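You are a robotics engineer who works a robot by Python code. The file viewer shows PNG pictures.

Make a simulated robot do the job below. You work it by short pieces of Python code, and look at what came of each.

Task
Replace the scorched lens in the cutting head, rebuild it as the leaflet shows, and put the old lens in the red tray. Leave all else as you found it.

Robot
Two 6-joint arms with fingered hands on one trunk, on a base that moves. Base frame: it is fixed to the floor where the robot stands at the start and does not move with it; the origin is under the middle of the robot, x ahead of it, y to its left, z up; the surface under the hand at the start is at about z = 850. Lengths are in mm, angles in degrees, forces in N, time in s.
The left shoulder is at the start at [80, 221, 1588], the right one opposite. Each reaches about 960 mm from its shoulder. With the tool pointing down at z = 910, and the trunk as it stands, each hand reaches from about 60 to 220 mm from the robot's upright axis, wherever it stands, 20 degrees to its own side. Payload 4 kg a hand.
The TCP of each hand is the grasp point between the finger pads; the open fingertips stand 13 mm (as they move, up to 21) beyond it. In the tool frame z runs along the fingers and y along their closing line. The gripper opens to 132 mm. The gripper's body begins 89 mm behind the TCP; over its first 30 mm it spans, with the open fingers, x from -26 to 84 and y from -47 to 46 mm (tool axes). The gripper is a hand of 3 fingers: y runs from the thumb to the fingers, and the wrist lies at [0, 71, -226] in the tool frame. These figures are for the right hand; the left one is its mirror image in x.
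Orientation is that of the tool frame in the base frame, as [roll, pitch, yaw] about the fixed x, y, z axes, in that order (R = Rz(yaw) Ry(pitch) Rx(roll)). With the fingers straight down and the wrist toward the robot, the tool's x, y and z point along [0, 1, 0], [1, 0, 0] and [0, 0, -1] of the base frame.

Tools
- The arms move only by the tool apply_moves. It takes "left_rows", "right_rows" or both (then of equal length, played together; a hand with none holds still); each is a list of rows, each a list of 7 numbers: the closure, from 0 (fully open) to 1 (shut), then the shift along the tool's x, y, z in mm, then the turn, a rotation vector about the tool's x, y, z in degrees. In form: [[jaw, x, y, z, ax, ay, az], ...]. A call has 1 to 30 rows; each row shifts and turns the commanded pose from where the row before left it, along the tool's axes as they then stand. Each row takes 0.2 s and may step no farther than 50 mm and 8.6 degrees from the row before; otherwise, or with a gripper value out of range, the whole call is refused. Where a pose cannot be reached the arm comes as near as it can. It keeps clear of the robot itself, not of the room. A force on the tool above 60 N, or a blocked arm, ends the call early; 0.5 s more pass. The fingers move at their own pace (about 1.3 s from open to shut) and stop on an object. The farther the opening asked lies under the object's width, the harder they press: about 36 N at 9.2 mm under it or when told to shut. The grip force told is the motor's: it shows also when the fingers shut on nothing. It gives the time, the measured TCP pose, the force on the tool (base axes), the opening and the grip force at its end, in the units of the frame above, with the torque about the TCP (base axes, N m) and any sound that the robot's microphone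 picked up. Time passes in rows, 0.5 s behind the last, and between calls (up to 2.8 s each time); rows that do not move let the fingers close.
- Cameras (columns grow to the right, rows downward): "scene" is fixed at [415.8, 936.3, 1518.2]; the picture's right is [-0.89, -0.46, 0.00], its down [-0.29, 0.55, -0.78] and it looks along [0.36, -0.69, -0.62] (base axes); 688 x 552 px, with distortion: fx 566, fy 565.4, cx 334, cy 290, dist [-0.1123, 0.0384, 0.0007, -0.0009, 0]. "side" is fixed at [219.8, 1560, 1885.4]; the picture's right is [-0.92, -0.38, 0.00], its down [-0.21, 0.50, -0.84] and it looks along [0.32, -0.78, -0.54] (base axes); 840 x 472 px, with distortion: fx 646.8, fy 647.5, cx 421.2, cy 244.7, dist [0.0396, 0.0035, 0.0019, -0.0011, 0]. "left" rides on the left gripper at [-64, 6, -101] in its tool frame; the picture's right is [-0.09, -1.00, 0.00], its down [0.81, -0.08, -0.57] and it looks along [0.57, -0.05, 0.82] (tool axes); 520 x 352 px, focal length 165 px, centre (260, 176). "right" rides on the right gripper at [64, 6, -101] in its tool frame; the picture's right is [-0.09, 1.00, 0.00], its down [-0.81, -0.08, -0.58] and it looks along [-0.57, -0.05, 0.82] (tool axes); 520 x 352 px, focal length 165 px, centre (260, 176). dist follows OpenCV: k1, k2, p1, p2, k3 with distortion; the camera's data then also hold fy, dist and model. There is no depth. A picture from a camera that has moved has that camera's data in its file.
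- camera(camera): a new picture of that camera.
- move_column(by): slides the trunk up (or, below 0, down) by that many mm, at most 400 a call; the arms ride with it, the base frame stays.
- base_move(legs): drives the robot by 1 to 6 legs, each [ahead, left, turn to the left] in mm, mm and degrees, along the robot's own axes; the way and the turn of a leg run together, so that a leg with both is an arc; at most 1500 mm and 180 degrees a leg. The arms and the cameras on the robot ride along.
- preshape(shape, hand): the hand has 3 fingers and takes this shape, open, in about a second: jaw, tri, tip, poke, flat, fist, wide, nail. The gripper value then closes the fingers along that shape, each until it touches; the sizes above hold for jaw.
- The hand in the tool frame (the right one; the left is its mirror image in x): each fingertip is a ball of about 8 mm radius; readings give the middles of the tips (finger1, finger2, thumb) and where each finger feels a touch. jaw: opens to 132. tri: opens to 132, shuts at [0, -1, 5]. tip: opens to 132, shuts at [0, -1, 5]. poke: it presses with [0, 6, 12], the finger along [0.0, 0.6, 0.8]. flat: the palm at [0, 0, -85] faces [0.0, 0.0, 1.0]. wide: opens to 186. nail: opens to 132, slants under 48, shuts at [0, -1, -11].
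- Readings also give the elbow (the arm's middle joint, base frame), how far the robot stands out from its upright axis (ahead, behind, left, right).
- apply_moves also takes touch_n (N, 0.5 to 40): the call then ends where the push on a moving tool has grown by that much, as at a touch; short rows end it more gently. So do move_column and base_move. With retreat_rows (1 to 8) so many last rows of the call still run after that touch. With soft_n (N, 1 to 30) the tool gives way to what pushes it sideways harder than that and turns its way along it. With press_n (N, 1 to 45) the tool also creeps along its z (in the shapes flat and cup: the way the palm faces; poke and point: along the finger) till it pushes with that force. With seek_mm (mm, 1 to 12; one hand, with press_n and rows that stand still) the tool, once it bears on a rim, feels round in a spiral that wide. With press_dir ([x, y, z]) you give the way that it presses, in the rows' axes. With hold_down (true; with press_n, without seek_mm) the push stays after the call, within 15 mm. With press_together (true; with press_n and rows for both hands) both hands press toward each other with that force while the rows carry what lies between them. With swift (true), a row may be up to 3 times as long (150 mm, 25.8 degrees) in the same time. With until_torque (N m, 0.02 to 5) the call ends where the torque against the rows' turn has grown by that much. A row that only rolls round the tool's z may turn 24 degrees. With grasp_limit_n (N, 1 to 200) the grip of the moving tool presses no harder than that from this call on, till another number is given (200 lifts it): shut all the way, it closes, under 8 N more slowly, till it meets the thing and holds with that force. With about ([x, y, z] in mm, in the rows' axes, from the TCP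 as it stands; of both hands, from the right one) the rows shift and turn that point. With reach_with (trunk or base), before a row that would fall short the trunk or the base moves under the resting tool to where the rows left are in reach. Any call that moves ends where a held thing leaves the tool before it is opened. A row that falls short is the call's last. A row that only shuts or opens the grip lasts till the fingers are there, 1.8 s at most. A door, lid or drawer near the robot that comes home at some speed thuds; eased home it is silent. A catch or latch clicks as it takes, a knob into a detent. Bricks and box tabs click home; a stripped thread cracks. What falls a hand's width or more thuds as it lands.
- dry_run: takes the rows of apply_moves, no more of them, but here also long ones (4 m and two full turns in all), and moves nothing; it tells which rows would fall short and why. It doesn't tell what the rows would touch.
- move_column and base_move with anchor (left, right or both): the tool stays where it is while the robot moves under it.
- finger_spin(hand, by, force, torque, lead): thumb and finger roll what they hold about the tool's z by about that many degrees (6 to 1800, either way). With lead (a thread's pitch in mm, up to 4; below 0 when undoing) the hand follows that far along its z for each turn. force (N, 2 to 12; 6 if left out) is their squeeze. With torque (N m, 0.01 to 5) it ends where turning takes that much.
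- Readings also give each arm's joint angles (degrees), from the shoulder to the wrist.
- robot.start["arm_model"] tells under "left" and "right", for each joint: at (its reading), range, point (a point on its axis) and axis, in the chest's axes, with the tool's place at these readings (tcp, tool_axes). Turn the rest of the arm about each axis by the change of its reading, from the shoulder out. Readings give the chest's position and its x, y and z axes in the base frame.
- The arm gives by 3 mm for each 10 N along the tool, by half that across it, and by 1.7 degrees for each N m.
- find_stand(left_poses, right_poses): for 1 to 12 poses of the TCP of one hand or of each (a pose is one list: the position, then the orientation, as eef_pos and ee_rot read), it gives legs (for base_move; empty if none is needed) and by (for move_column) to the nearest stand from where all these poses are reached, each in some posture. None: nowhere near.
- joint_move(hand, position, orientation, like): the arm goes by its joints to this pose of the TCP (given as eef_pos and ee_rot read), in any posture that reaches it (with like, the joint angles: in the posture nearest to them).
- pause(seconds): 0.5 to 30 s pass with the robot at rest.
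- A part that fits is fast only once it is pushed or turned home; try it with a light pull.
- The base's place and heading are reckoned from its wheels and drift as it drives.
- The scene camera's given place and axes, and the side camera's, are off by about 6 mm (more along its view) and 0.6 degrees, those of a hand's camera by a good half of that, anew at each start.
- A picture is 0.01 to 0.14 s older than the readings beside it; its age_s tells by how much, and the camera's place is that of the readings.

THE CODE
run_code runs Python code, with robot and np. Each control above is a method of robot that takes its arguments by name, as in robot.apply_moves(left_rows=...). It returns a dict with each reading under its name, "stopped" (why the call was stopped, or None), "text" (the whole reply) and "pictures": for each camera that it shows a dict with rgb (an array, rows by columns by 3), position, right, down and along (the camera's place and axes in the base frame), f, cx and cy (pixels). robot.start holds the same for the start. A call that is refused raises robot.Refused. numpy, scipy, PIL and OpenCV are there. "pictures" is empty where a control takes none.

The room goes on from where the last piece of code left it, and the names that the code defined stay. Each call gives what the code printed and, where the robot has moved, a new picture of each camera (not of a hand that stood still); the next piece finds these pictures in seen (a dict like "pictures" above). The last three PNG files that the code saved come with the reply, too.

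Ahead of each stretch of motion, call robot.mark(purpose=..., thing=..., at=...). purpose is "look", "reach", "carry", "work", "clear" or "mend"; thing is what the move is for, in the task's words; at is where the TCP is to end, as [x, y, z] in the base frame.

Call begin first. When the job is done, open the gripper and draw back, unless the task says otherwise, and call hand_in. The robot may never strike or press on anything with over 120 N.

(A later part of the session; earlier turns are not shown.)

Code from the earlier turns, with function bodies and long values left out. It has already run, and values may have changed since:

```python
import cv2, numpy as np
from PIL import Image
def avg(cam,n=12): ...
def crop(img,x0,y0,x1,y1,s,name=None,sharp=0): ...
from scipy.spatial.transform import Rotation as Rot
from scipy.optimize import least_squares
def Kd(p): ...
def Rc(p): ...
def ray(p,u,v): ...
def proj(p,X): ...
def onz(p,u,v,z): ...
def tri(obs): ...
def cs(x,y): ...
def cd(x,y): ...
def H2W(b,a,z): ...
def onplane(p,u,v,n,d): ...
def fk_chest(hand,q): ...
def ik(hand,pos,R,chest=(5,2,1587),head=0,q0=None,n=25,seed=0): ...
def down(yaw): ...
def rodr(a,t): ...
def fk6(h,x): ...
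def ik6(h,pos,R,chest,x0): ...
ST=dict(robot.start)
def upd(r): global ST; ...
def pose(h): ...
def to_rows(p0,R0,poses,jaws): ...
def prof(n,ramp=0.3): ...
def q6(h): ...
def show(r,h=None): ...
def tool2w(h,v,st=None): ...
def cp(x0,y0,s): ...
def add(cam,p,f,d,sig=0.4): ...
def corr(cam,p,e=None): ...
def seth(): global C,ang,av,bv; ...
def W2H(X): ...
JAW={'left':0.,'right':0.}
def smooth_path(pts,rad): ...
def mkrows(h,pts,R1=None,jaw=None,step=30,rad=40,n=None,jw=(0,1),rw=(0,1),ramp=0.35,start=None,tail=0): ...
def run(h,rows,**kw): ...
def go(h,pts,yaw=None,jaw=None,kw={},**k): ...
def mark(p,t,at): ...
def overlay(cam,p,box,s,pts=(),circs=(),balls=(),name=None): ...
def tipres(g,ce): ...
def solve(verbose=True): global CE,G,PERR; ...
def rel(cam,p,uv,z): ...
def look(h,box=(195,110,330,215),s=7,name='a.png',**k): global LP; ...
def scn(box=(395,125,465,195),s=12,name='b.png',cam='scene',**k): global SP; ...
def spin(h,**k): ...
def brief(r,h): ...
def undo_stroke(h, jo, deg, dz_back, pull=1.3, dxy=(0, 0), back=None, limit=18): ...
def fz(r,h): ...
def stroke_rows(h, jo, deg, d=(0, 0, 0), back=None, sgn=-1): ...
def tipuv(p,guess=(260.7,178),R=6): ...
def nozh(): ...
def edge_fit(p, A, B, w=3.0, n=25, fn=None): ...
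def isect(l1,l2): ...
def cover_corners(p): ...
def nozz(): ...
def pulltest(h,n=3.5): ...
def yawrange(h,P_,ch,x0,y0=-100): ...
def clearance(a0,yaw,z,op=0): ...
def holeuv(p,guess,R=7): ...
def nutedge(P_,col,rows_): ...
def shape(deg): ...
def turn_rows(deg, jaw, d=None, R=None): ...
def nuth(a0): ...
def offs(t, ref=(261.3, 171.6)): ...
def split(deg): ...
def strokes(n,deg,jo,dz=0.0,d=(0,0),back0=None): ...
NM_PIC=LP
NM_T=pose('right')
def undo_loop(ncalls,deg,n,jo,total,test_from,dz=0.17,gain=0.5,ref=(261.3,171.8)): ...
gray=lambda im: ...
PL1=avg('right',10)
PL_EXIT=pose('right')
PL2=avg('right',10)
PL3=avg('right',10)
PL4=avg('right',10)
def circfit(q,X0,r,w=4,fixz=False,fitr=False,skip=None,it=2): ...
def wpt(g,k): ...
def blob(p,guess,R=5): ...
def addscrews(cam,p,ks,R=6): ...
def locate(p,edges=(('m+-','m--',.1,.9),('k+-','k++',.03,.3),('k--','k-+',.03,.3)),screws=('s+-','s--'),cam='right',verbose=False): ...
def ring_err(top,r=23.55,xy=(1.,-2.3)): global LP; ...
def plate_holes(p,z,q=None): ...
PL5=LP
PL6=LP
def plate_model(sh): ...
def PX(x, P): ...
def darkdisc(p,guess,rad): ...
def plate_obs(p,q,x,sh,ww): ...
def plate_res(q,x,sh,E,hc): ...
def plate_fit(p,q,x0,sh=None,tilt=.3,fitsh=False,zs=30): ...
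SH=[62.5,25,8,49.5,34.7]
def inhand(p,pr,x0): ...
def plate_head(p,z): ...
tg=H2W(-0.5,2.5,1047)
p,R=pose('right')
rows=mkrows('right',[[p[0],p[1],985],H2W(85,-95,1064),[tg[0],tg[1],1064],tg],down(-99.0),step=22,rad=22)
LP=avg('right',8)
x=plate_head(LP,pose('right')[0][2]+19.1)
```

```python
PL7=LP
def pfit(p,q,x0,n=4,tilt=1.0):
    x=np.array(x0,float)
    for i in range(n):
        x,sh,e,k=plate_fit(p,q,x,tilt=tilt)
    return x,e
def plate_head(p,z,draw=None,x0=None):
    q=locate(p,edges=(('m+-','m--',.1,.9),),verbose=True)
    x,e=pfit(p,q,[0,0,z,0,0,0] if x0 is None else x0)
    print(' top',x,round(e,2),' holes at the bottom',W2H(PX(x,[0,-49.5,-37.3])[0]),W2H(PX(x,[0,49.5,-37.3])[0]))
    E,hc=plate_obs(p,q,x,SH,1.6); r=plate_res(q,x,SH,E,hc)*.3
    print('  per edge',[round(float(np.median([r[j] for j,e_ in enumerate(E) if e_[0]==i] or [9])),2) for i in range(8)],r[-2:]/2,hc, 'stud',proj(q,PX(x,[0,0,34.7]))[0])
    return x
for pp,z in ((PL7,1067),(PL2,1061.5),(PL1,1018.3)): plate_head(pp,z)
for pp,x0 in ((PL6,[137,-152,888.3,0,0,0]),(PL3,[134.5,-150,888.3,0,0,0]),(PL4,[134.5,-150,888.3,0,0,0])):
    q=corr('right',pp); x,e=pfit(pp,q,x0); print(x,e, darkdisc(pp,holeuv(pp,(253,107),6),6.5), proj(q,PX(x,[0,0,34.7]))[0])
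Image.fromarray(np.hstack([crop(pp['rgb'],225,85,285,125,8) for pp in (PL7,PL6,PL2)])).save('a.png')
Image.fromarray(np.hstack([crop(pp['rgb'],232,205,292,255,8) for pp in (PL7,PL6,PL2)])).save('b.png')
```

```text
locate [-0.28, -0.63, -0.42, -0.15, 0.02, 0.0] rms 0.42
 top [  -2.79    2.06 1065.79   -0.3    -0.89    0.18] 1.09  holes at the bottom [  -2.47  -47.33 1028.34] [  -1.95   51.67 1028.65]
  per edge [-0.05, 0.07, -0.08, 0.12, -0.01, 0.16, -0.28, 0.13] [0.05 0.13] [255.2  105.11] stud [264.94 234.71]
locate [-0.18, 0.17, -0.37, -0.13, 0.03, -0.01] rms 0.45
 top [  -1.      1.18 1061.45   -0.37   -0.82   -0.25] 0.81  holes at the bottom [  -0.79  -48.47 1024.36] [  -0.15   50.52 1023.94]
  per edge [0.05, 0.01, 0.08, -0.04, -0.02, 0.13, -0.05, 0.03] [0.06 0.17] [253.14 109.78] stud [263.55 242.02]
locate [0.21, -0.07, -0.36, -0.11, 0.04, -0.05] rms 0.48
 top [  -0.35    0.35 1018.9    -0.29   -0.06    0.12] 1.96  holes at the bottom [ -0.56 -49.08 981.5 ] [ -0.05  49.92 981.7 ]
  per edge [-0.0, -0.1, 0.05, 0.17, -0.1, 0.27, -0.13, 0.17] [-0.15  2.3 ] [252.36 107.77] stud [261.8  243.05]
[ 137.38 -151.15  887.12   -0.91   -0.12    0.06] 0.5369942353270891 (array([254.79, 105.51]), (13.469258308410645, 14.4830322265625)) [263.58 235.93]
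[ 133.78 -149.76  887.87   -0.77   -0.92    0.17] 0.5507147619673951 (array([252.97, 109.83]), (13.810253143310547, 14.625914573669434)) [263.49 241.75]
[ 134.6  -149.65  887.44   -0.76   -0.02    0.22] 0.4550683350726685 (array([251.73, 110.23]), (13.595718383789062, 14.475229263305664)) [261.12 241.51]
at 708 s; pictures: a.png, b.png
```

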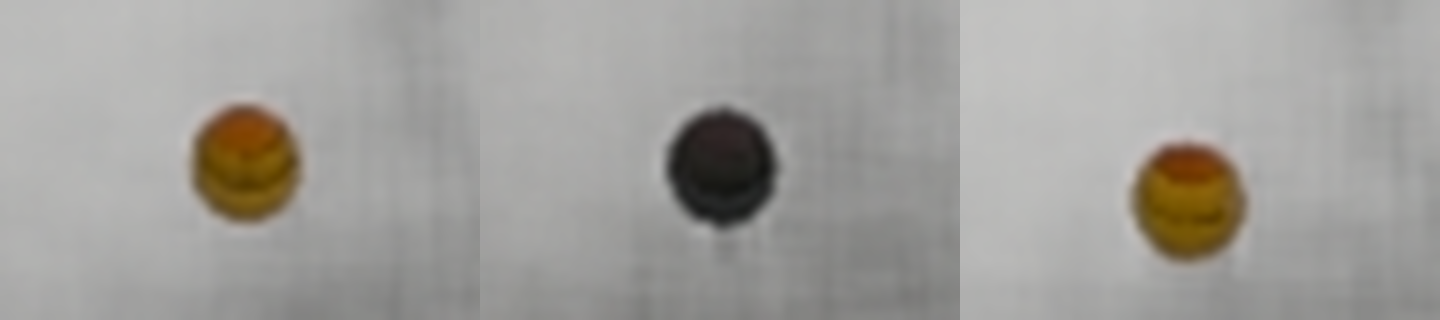

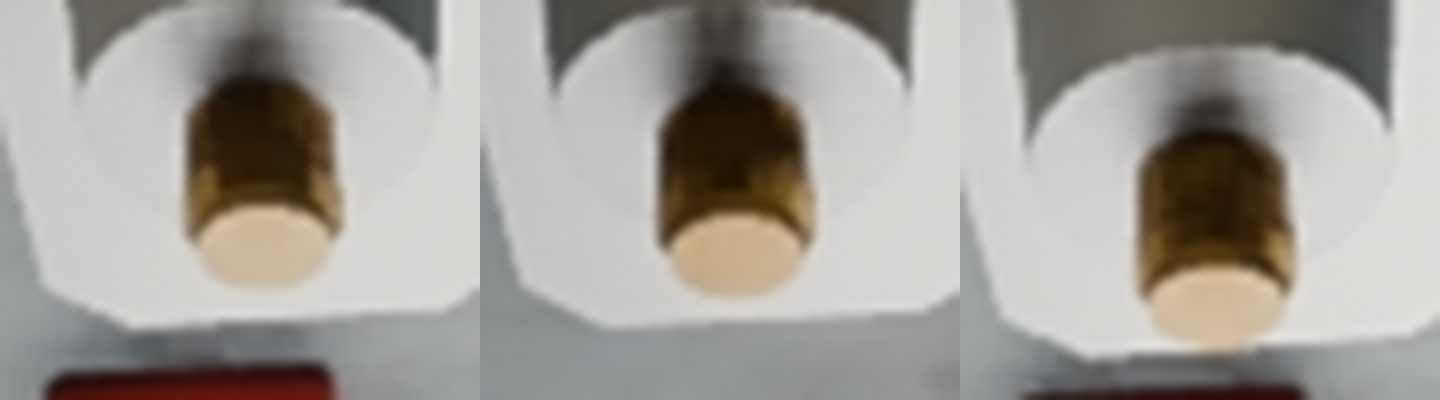

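```python
r=robot.camera(camera='right'); print([k for k in r.keys()][:40]); 
def campose(p):
    R=Rc(p).T  # columns right,down,along
    Cam=np.array([[-0.09,1.0,0],[-0.81,-0.08,-0.58],[-0.57,-0.05,0.82]]).T
    U,_,Vt=np.linalg.svd(R@Cam.T); Rt=U@Vt
    return np.array(p['position'])-Rt@np.array([64,6,-101.]),Rot.from_matrix(Rt).as_euler('xyz',degrees=True)
for nm in ('PL7','PL6','PL2','PL1','RG2','RG4'): print(nm,campose(globals()[nm]))
print(campose(r['pictures']['right']))
```

```text
['stopped', 'text', 'taken', 'pictures']
PL7 (array([ 699.05,    3.08, 1046.63]), array([-179.79,    0.  ,  -99.14]))
PL6 (array([ 811.48, -172.32,  867.34]), array([-179.93,    0.12,  -99.63]))
PL2 (array([ 699.67,   -0.  , 1039.07]), array([-179.71,   -0.14,  -99.52]))
PL1 (array([700.06,  -0.67, 996.03]), array([-179.92,   -0.07,  -99.37]))
RG2 (array([701.28,  -0.85, 961.02]), array([179.92,  -0.25, -99.41]))
RG4 (array([ 589.68, -307.16,  868.03]), array([-179.66,   -0.09, -117.88]))
(array([ 699.05,    3.08, 1046.63]), array([-179.79,    0.  ,  -99.14]))
at 708 s; pictures: none, as the robot has not moved
```

```python
r=robot.apply_moves(right_rows=[[1,0.9,-1.1,0,0,0,0],[1,0.7,-0.8,0,0,0,0],[1,0,0,0,0,0,0]]); brief(r,'right')
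LP=avg('right',8); print(campose(LP)); x=plate_head(LP,1066)
```

```text
pos [701.5, 0.3, 1046.8] yaw -99.1 F [0.1, 0.4, -6.0] Tz -0.05 w 45.7 g 28.0 touch [[12.7, 26.9, 5.3], [-11.0, 27.5, 5.1], [-0.4, -23.1, 2.8]] t 709.2 None 
(array([ 702.01,   -0.48, 1046.58]), array([-179.83,   -0.03,  -99.17]))
locate [0.51, 0.19, -0.09, -0.08, 0.01, -0.05] rms 0.39
 top [   0.08    0.08 1065.93   -0.46   -0.67    0.26] 0.96  holes at the bottom [   0.13  -49.24 1028.4 ] [   0.91   49.75 1028.86]
  per edge [-0.01, 0.1, -0.02, 0.09, 0.03, -0.0, -0.04, 0.05] [0.07 0.05] [255.19 105.12] stud [264.57 234.5 ]
at 709 s; pictures: scene, side
```

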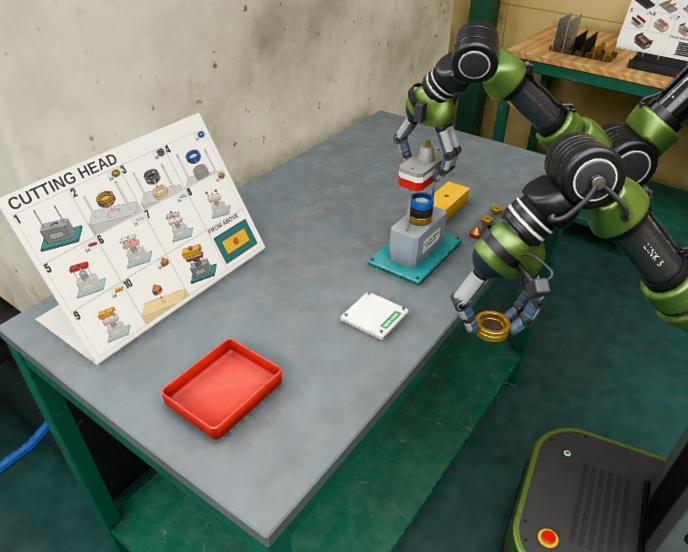

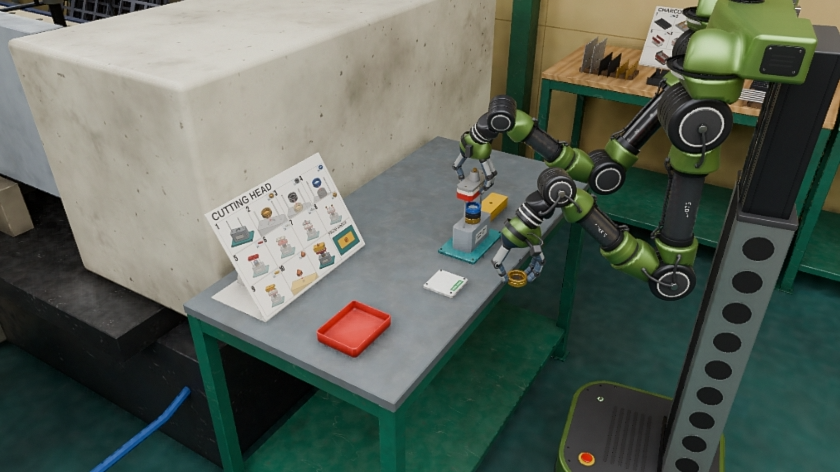

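```python
rows=[[1,0,0.4,0.8,0,0,-0.15]]+[[1,0,0,1.0,0,0,0]]*4+[[1,0,0,1.5,0,0,0]]*4
r=robot.apply_moves(right_rows=rows,touch_n=2.5); brief(r,'right')
LP=avg('right',8); cpz=campose(LP); print(cpz); x=plate_head(LP,cpz[0][2]+19.3)
overlay('right',LP,(130,20,390,280),4,name='a.png')
scn(box=(385,130,465,210),s=11)
```

```text
pos [699.9, 1.5, 1035.5] yaw -99.1 F [-0.5, 0.2, -5.0] Tz -0.01 w 45.7 g 28.1 touch [[11.6, 27.2, 5.1], [-11.1, 26.9, 5.0], [0.1, -22.9, 2.4]] t 711.4 None 
(array([ 700.57,   -0.14, 1036.6 ]), array([-179.81,   -0.02,  -99.11]))
locate [-0.22, 0.05, 0.19, -0.1, 0.02, -0.0] rms 0.42
 top [  -0.66    0.13 1055.66   -0.36   -0.68    0.18] 0.74  holes at the bottom [  -0.52  -49.25 1018.2 ] [   0.09   49.75 1018.52]
  per edge [-0.02, 0.07, -0.03, 0.09, 0.03, 0.05, -0.08, 0.08] [0.04 0.08] [255.23 105.15] stud [264.56 234.64]
at 711 s; pictures: scene, right, side, a.png, b.png
```

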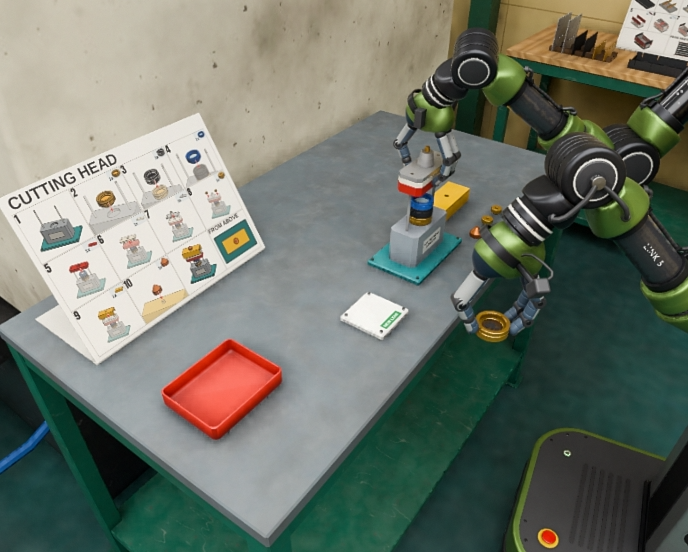

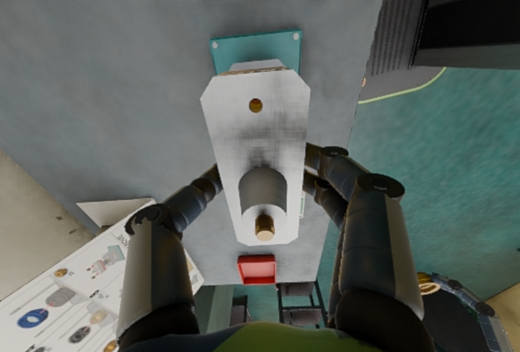

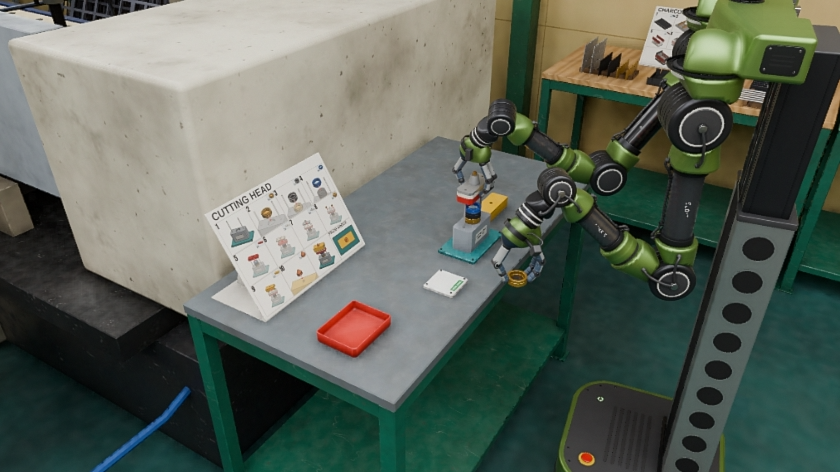

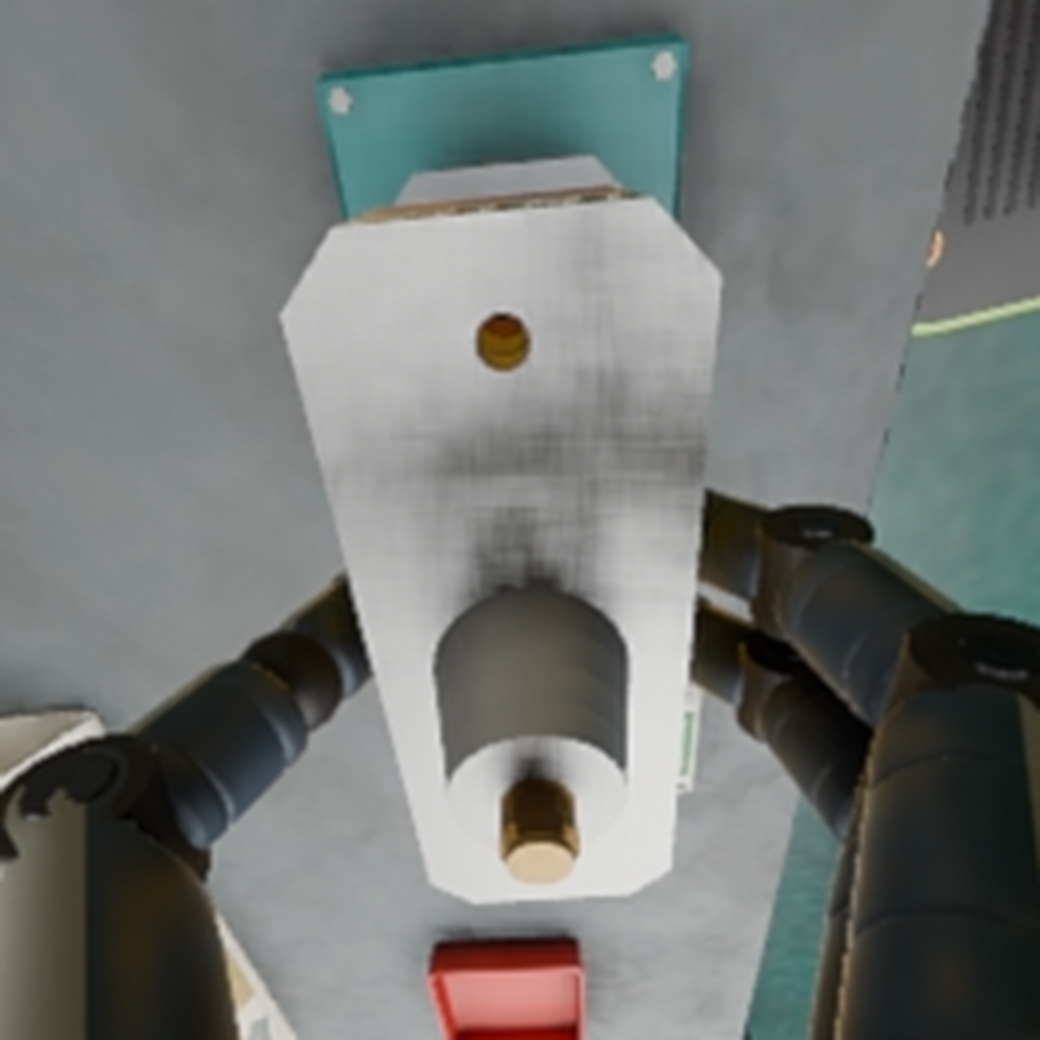

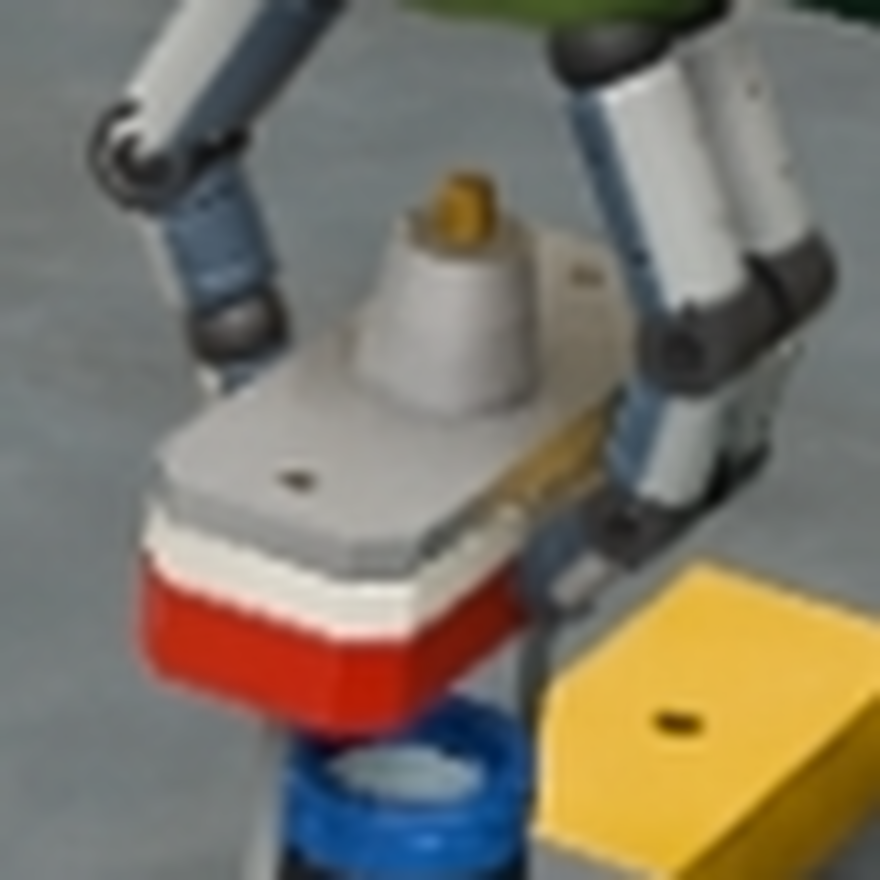

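```python
rows=[[1,0,0,2.5,0,0,0]]*3+[[1,0,0,2.0,0,0,0]]*9
r=robot.apply_moves(right_rows=rows,touch_n=2.5); brief(r,'right')
LP=avg('right',8); cpz=campose(LP); print(cpz); x=plate_head(LP,cpz[0][2]+19.3)
overlay('right',LP,(130,20,390,280),4,name='a.png')
scn(box=(385,140,465,220),s=11)
```

```text
pos [701.5, 0.2, 1011.0] yaw -99.1 F [0.4, -0.2, -5.2] Tz 0.0 w 45.6 g 28.4 touch [[12.3, 27.5, 4.9], [-11.2, 27.0, 4.5], [0.7, -22.9, 2.7]] t 714.2 None 
(array([ 700.52,    0.35, 1009.86]), array([-179.84,    0.04,  -99.17]))
locate [-0.27, 0.38, -0.37, -0.16, 0.02, 0.01] rms 0.45
 top [  -0.47    0.32 1029.38   -0.23   -0.33    0.26] 1.03  holes at the bottom [ -0.46 -49.01 991.86] [ -0.06  49.99 992.31]
  per edge [-0.03, 0.13, -0.05, 0.05, -0.06, 0.08, -0.12, 0.05] [0.2  0.42] [254.11 104.53] stud [263.48 234.27]
at 714 s; pictures: scene, right, side, a.png, b.png
```

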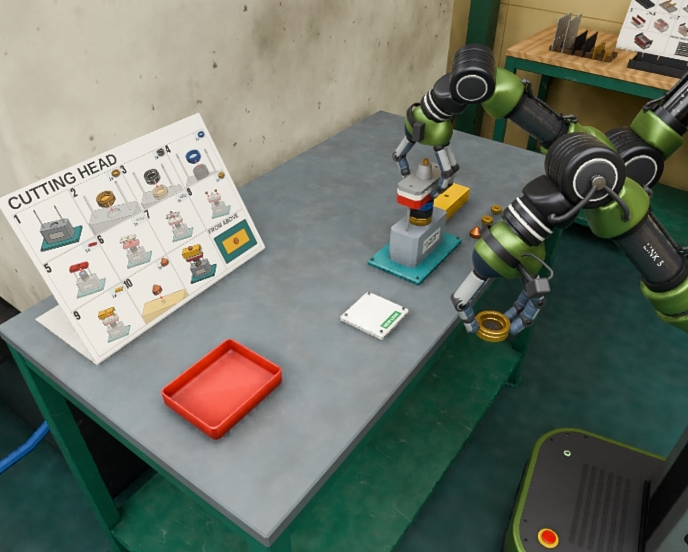

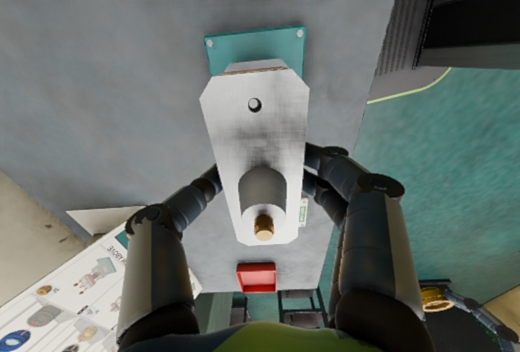

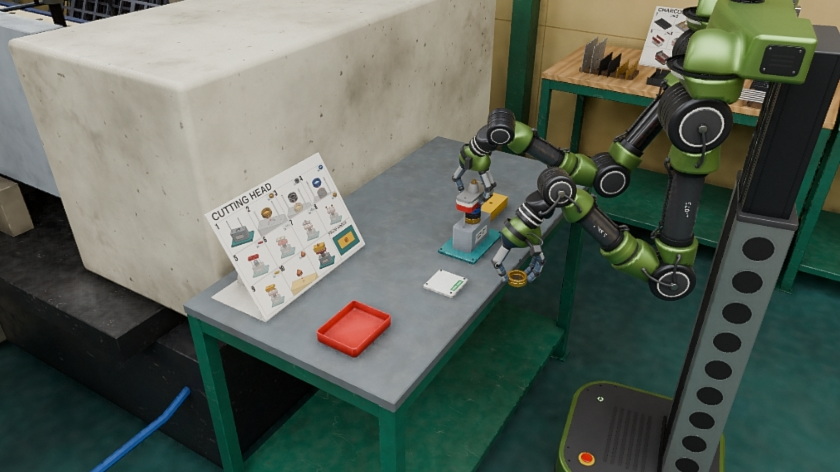

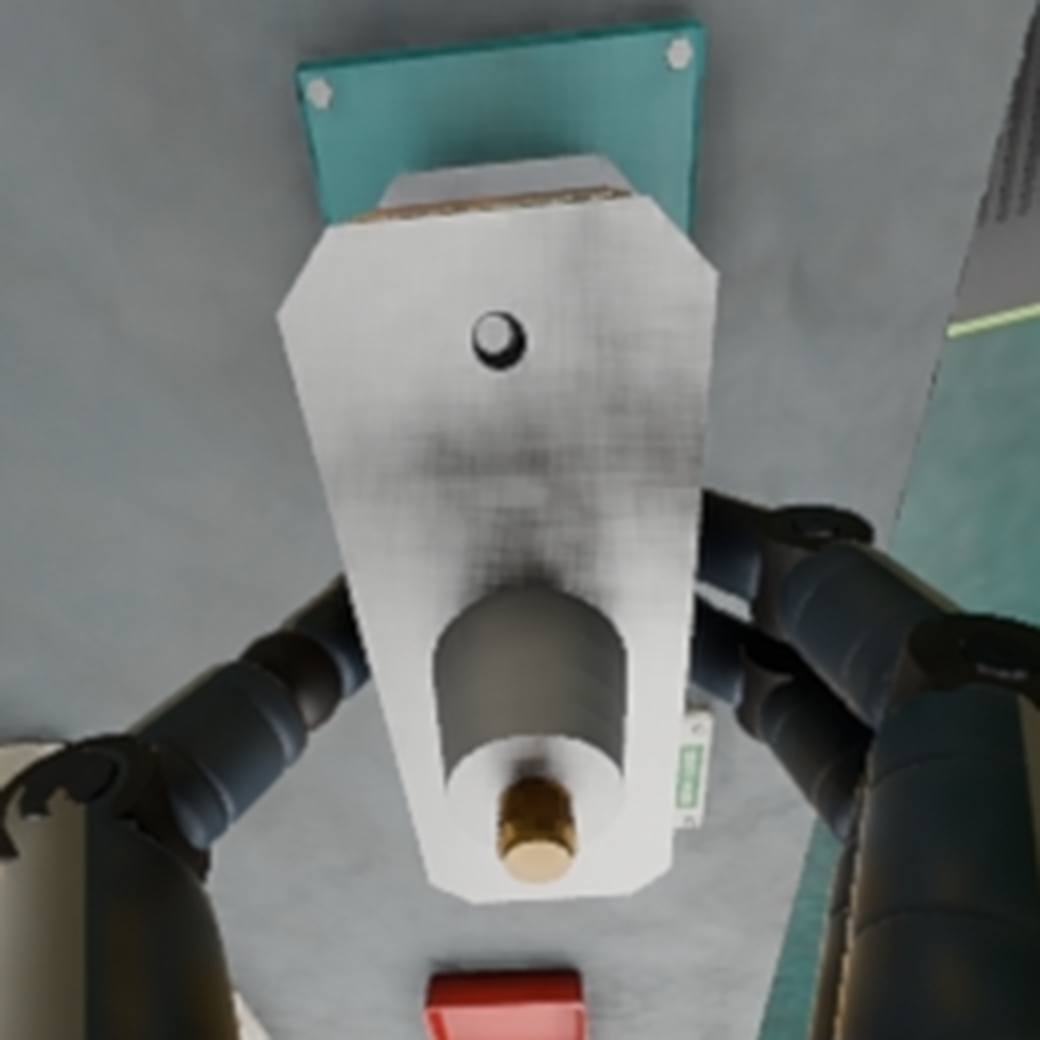

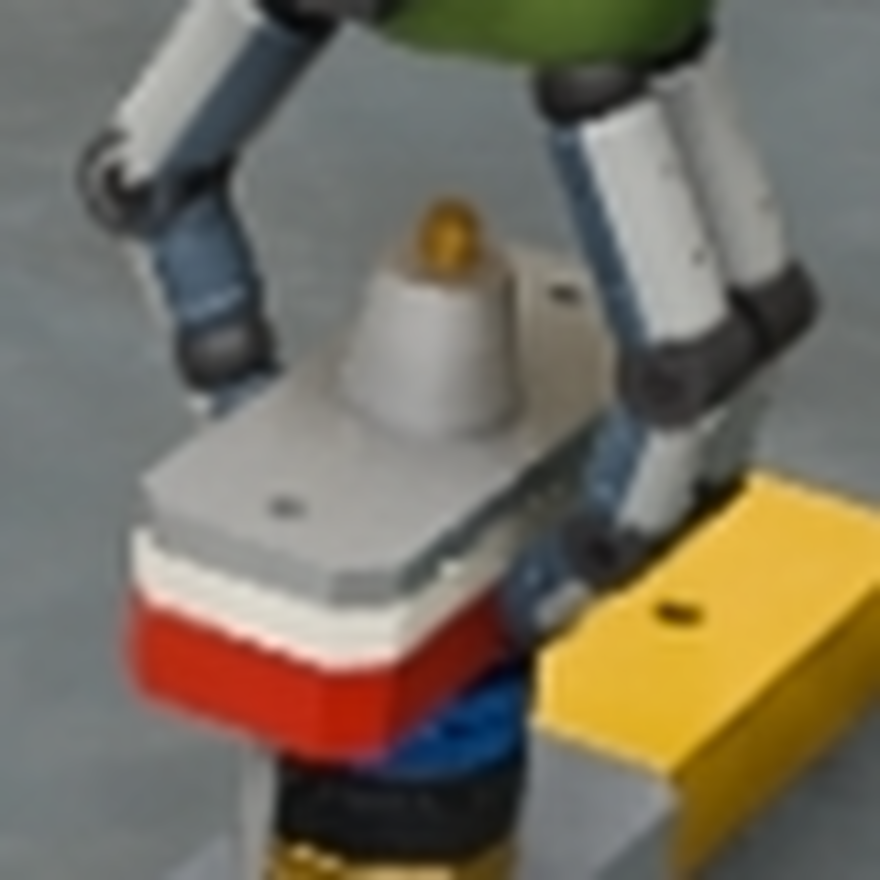

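```python
rows=[[1,0,0,2.0,0,0,0]]*4+[[1,0,0,1.0,0,0,0]]*7
r=robot.apply_moves(right_rows=rows,touch_n=8); brief(r,'right')
LP=avg('right',8); cpz=campose(LP); print(cpz); x=plate_head(LP,cpz[0][2]+19.3)
overlay('right',LP,(130,20,390,280),4,name='a.png')
scn(box=(385,140,465,220),s=11)
```

```text
pos [701.8, -0.7, 999.6] yaw -99.0 F [-0.9, -1.3, -2.3] Tz 0.01 w 45.6 g 27.6 touch [[11.7, 26.8, 4.7], [-10.9, 26.7, 4.6], [0.4, -22.0, 3.0]] t 717.2 stopped in row 11 (right hand): the force on the tool changed by as much as was asked; the commanded pose now lies on the row's line, as far along as the tool got 
(array([699.43,   0.12, 998.68]), array([-179.99,   -0.02,  -99.08]))
locate [-1.09, 0.79, -0.22, -0.11, 0.07, -0.0] rms 0.51
 top [  -0.56    0.34 1018.68   -0.05   -0.14   -0.06] 1.07  holes at the bottom [ -0.52 -49.2  981.44] [ -0.42  49.8  981.32]
  per edge [-0.04, 0.11, -0.12, 0.05, 0.04, 0.17, -0.15, 0.02] [ 0.81 -0.12] [253.37 105.34] stud [263.55 235.08]
at 717 s; pictures: scene, right, side, a.png, b.png
```

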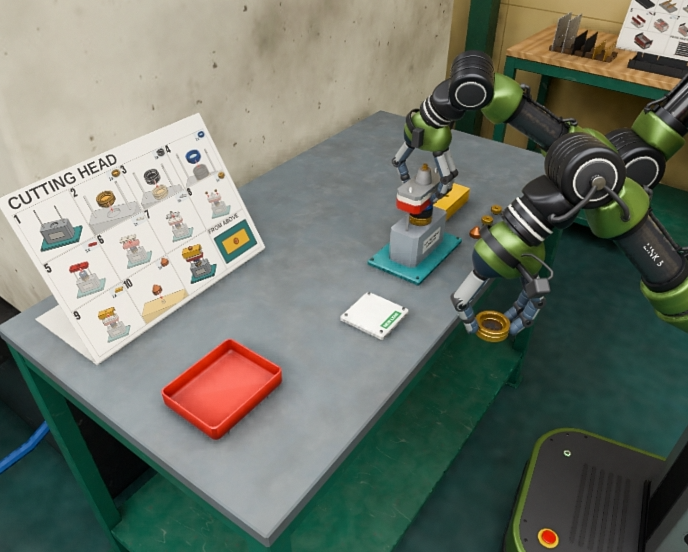

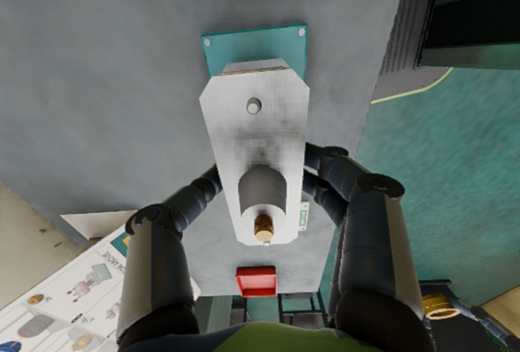

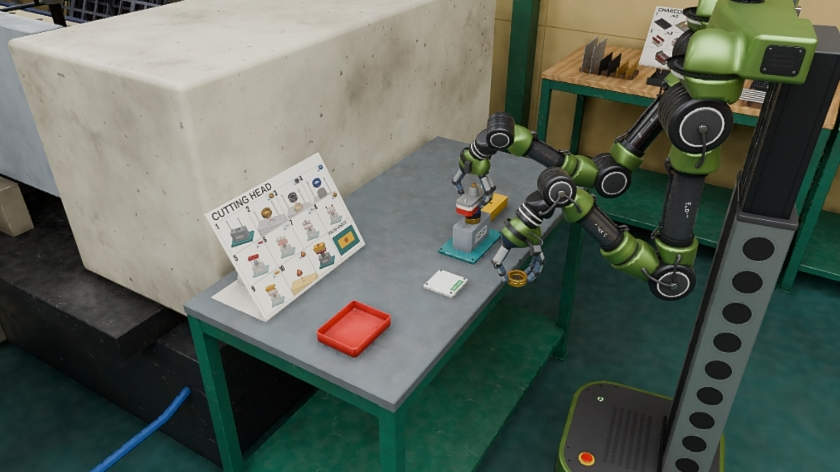

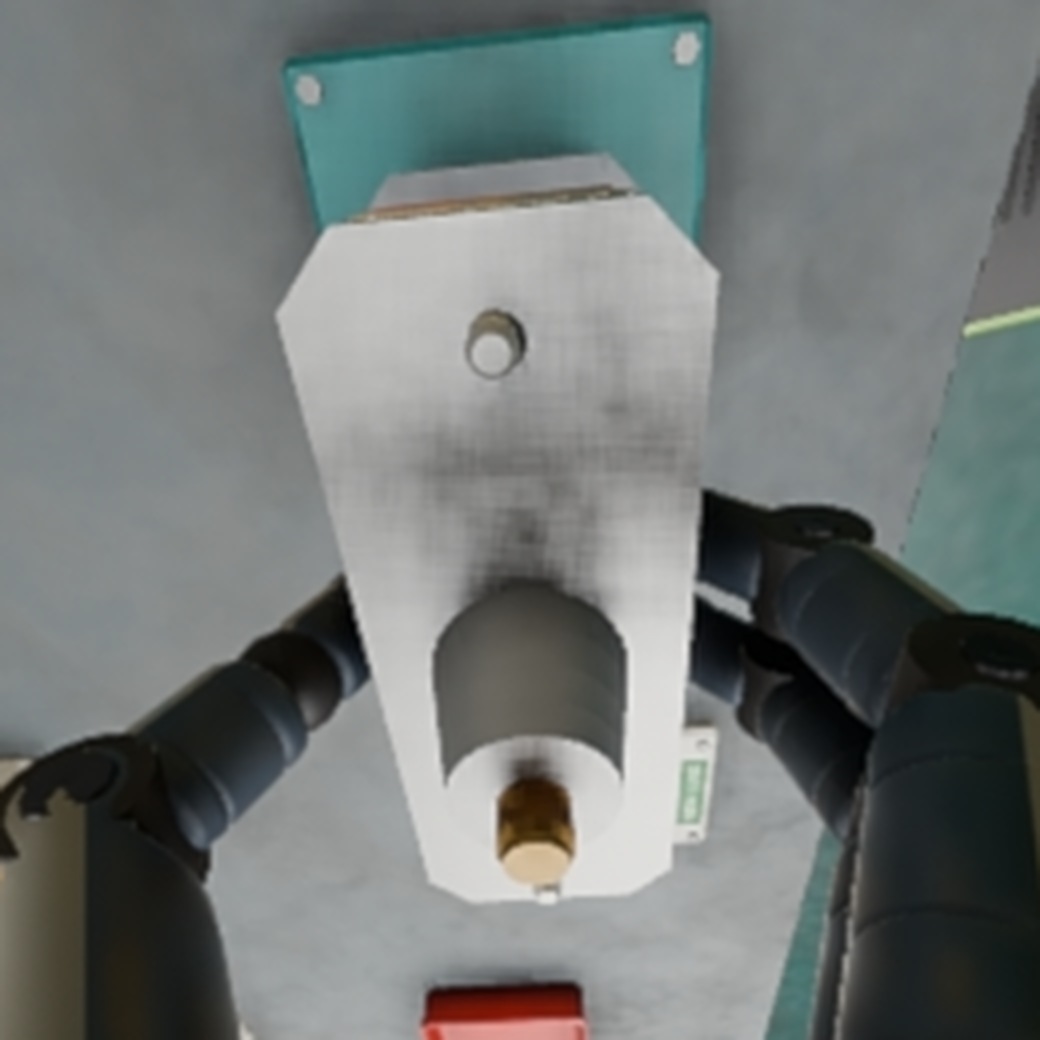

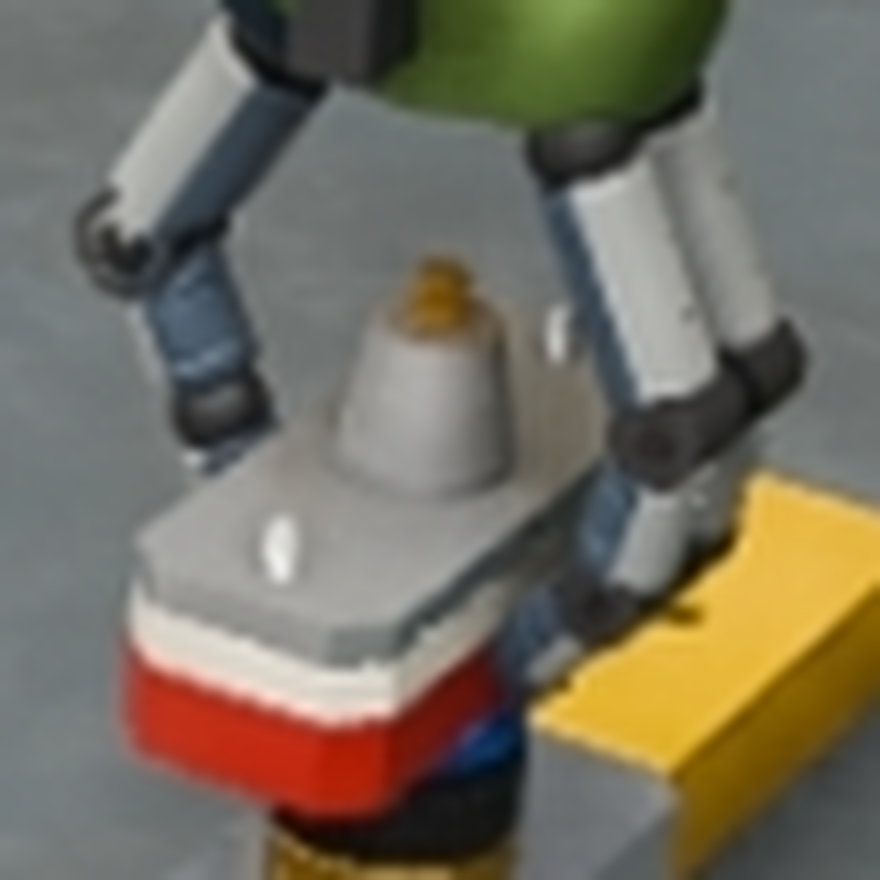

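```python
p,R=pose('right')
mark('clear','red, white and grey plates',[p[0],p[1],1075])
r=robot.apply_moves(right_rows=[[0.50,0,0,0,0,0,0]]); JAW['right']=0.50; brief(r,'right')
PL8=avg('right',8); PLX=plate_head(PL8,1018.6)
p=campose(PL8)[0]; ST['right_eef_pos']=list(p)
T=NM_T[0]
mark('reach','first nut',[T[0],T[1],864.5])
rows=mkrows('right',[[p[0],p[1],1080],[T[0]+15,T[1]+40,1080],[T[0],T[1],1000],[T[0],T[1],892]],down(-103.6),jaw=0.72,step=34,rad=28,jw=(0.45,0.8))
print(len(rows))
r=run('right',rows)
look('right',box=(190,90,330,220),s=7)
cp_=campose(LP); print(cp_)
q=corr('right',LP); X=circfit(q,np.array([T[0],T[1],864.5]),12.25,it=3); print(X)
X2=circfit(corr('right',NM_PIC),np.array([T[0],T[1],864.5]),12.25,it=3); print(X2,campose(NM_PIC))
```

```text
pos [701.6, -1.1, 999.4] yaw -99.0 F [-0.53, -0.18, 0.07] Tz 0.0 w 65.7 g 0.2 touch None t 718.5 None 
locate [-0.65, 0.43, 0.96, -0.05, 0.04, 0.01] rms 0.44
 top [  -0.32    0.33 1019.23    0.13   -0.19    0.09] 1.4  holes at the bottom [ -0.09 -49.11 981.85] [ -0.31  49.89 982.01]
  per edge [-0.04, 0.09, -0.03, -0.02, -0.0, 0.26, -0.31, 0.02] [ 0.55 -0.69] [252.75 106.85] stud [262.76 235.48]
19
right pos [599.1, -186.6, 891.3] rot [-180.0, -0.1, -103.2] F [0.0, -0.3, 0.6] T [-0.01, -0.01, 0.0] w 36.7 g 0.1 tips [[11.9, 26.8, 4.8], [-11.8, 25.9, 5.5], [0.2, -28.2, 4.0]]
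t 722.7 stopped None | chest axes: [[1.0, 0.0004, -0.0015], [-0.0004, 1.0, -0.0003], [0.0015, 0.0003, 1.0]]
  >> ["right joints allow a turn about the tool's z of: [80.0, -10.0]"] []
  H: [ -69.06 -200.55  891.3 ]
(array([ 598.08, -186.85,  889.07]), array([-179.82,   -0.22, -103.3 ]))
(array([ 598.1 , -184.77,  862.13]), 12.25, 0.1335462974257693, 60)
(array([ 597.86, -184.19,  863.72]), 12.25, 0.09299004773695518, 60) (array([ 597.52, -186.72,  863.16]), array([ 179.85,   -0.02, -103.7 ]))
at 723 s; pictures: scene, right, side, a.png
```

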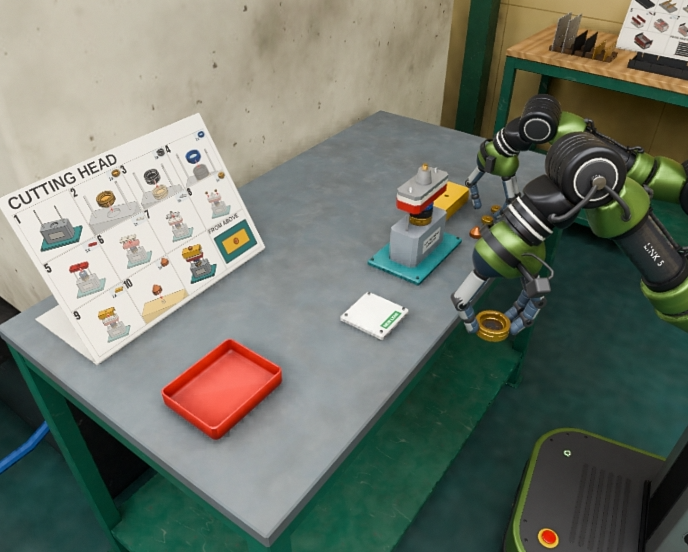

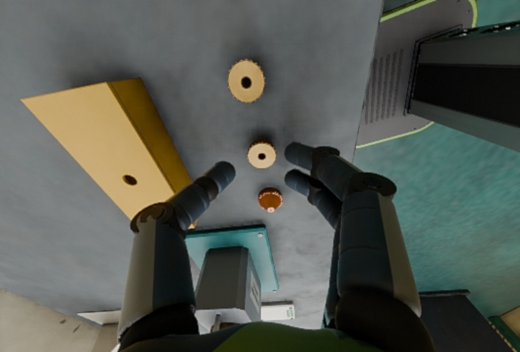

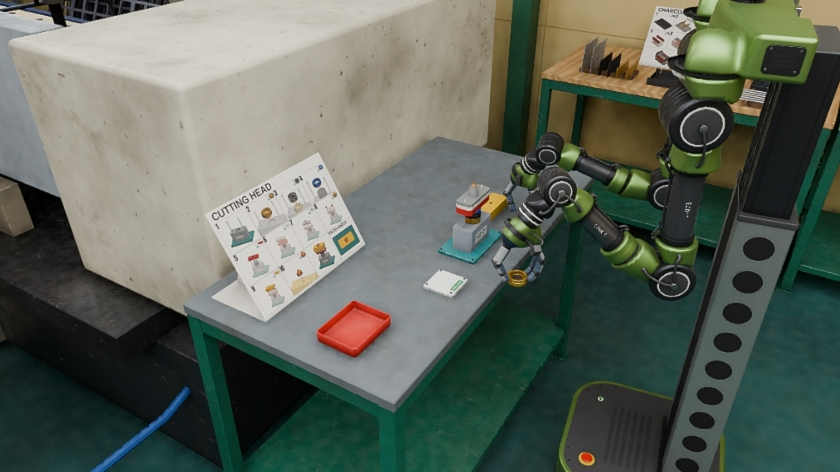

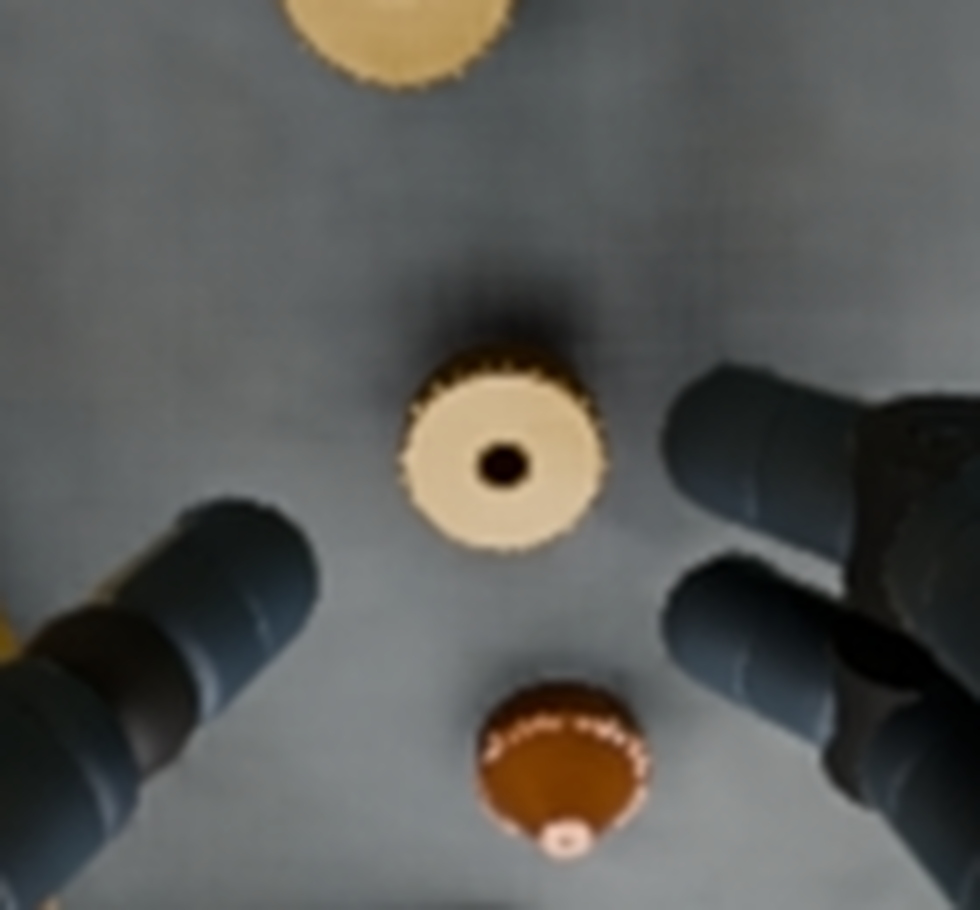

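```python
def sync(p=None,h='right'):
    p=avg(h,1) if p is None else p
    c,e=campose(p); ST[h+'_eef_pos']=list(c); return c,e
sync(LP)
p,R=pose('right'); d=R.T@(np.array([598.0,-185.3,p[2]])-p)
rows=[[0.74,d[0]*.5,d[1]*.5,5,0,0,0],[0.75,d[0]*.5,d[1]*.5,8,0,0,0],[0.76,0,0,6,0,0,0],[0.76,0,0,3.5,0,0,0],[0.76,0,0,1.8,0,0,0]]
r=robot.apply_moves(right_rows=rows); JAW['right']=0.76; brief(r,'right')
t=nuth(0); print(t,offs(t),sync())
```

```text
pos [599.2, -184.8, 866.6] yaw -103.2 F [0.0, -0.1, -0.4] Tz 0.0 w 31.1 g 0.1 touch None t 724.7 None 
[261.42 170.28] [1.1  0.08] (array([ 597.43, -185.93,  866.45]), array([-179.77,   -0.15, -103.23]))
at 725 s; pictures: scene, right, side
```

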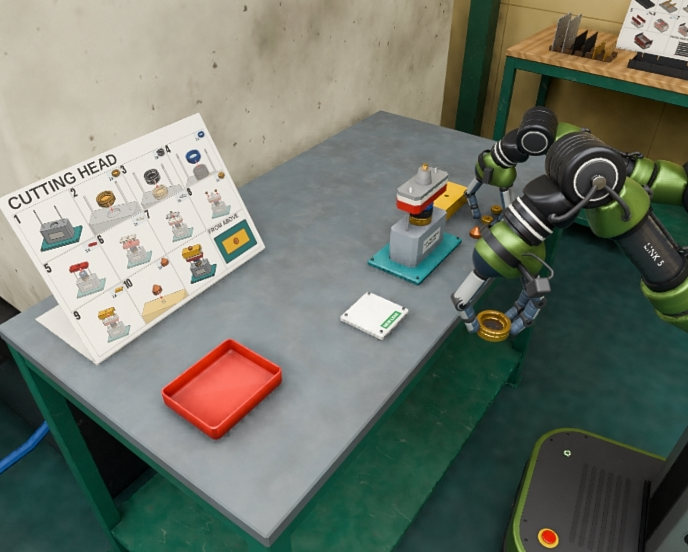

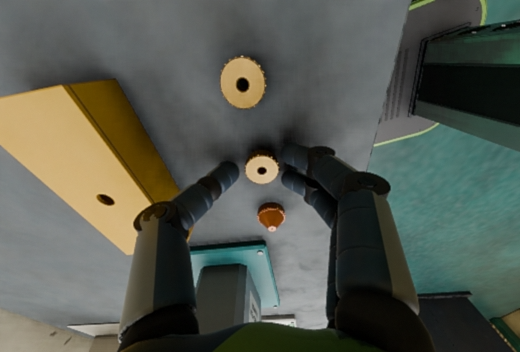

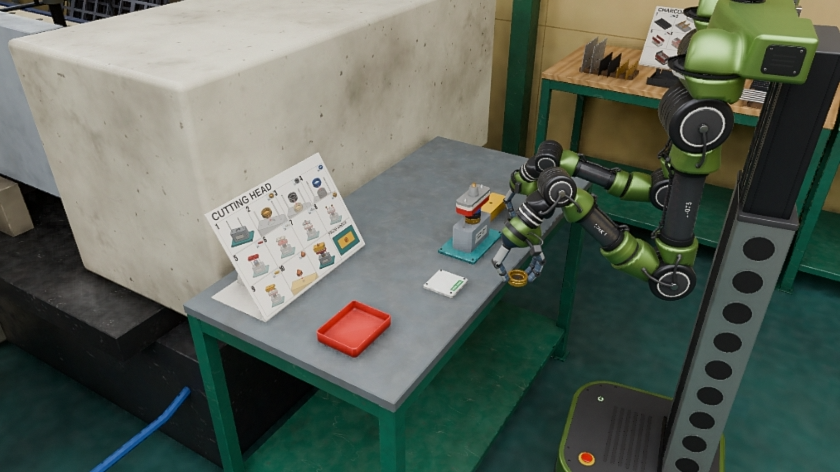

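```python
r=robot.apply_moves(right_rows=[[0.76,0,0,1.7,0,0,0],[1,0,0,0,0,0,0]],grasp_limit_n=12); JAW['right']=1; brief(r,'right')
N1=avg('right',5); t=holeuv(N1,(261,172)); c,e=sync(N1); print(t,c)
if 17<r['right_gripper_width']<26:
    tg=H2W(0,-49.5,1045)
    mark('carry','first nut',[tg[0],tg[1],1037])
    p,R=pose('right')
    rows=mkrows('right',[[p[0],p[1],960],H2W(-25,-105,1064),[tg[0],tg[1],1064],tg],down(-86),step=30,rad=22,rw=(0.15,0.8))
    print(len(rows)); r=run('right',rows)
    look('right',box=(160,60,360,260),s=5); print(sync(LP),holeuv(LP,(261,172)))
    scn(box=(400,135,470,205),s=12)
```

```text
pos [599.2, -183.6, 864.8] yaw -103.2 F [-0.5, -0.7, -0.2] Tz 0.0 w 13.8 g 12.3 touch [[7.9, 11.5, 5.5], [-7.0, 11.2, 4.7], [-1.1, -9.2, 3.8]] t 726.1 None 
[262.35 171.36] [ 598.38 -185.81  864.4 ]
at 726 s; pictures: scene, right, side
```

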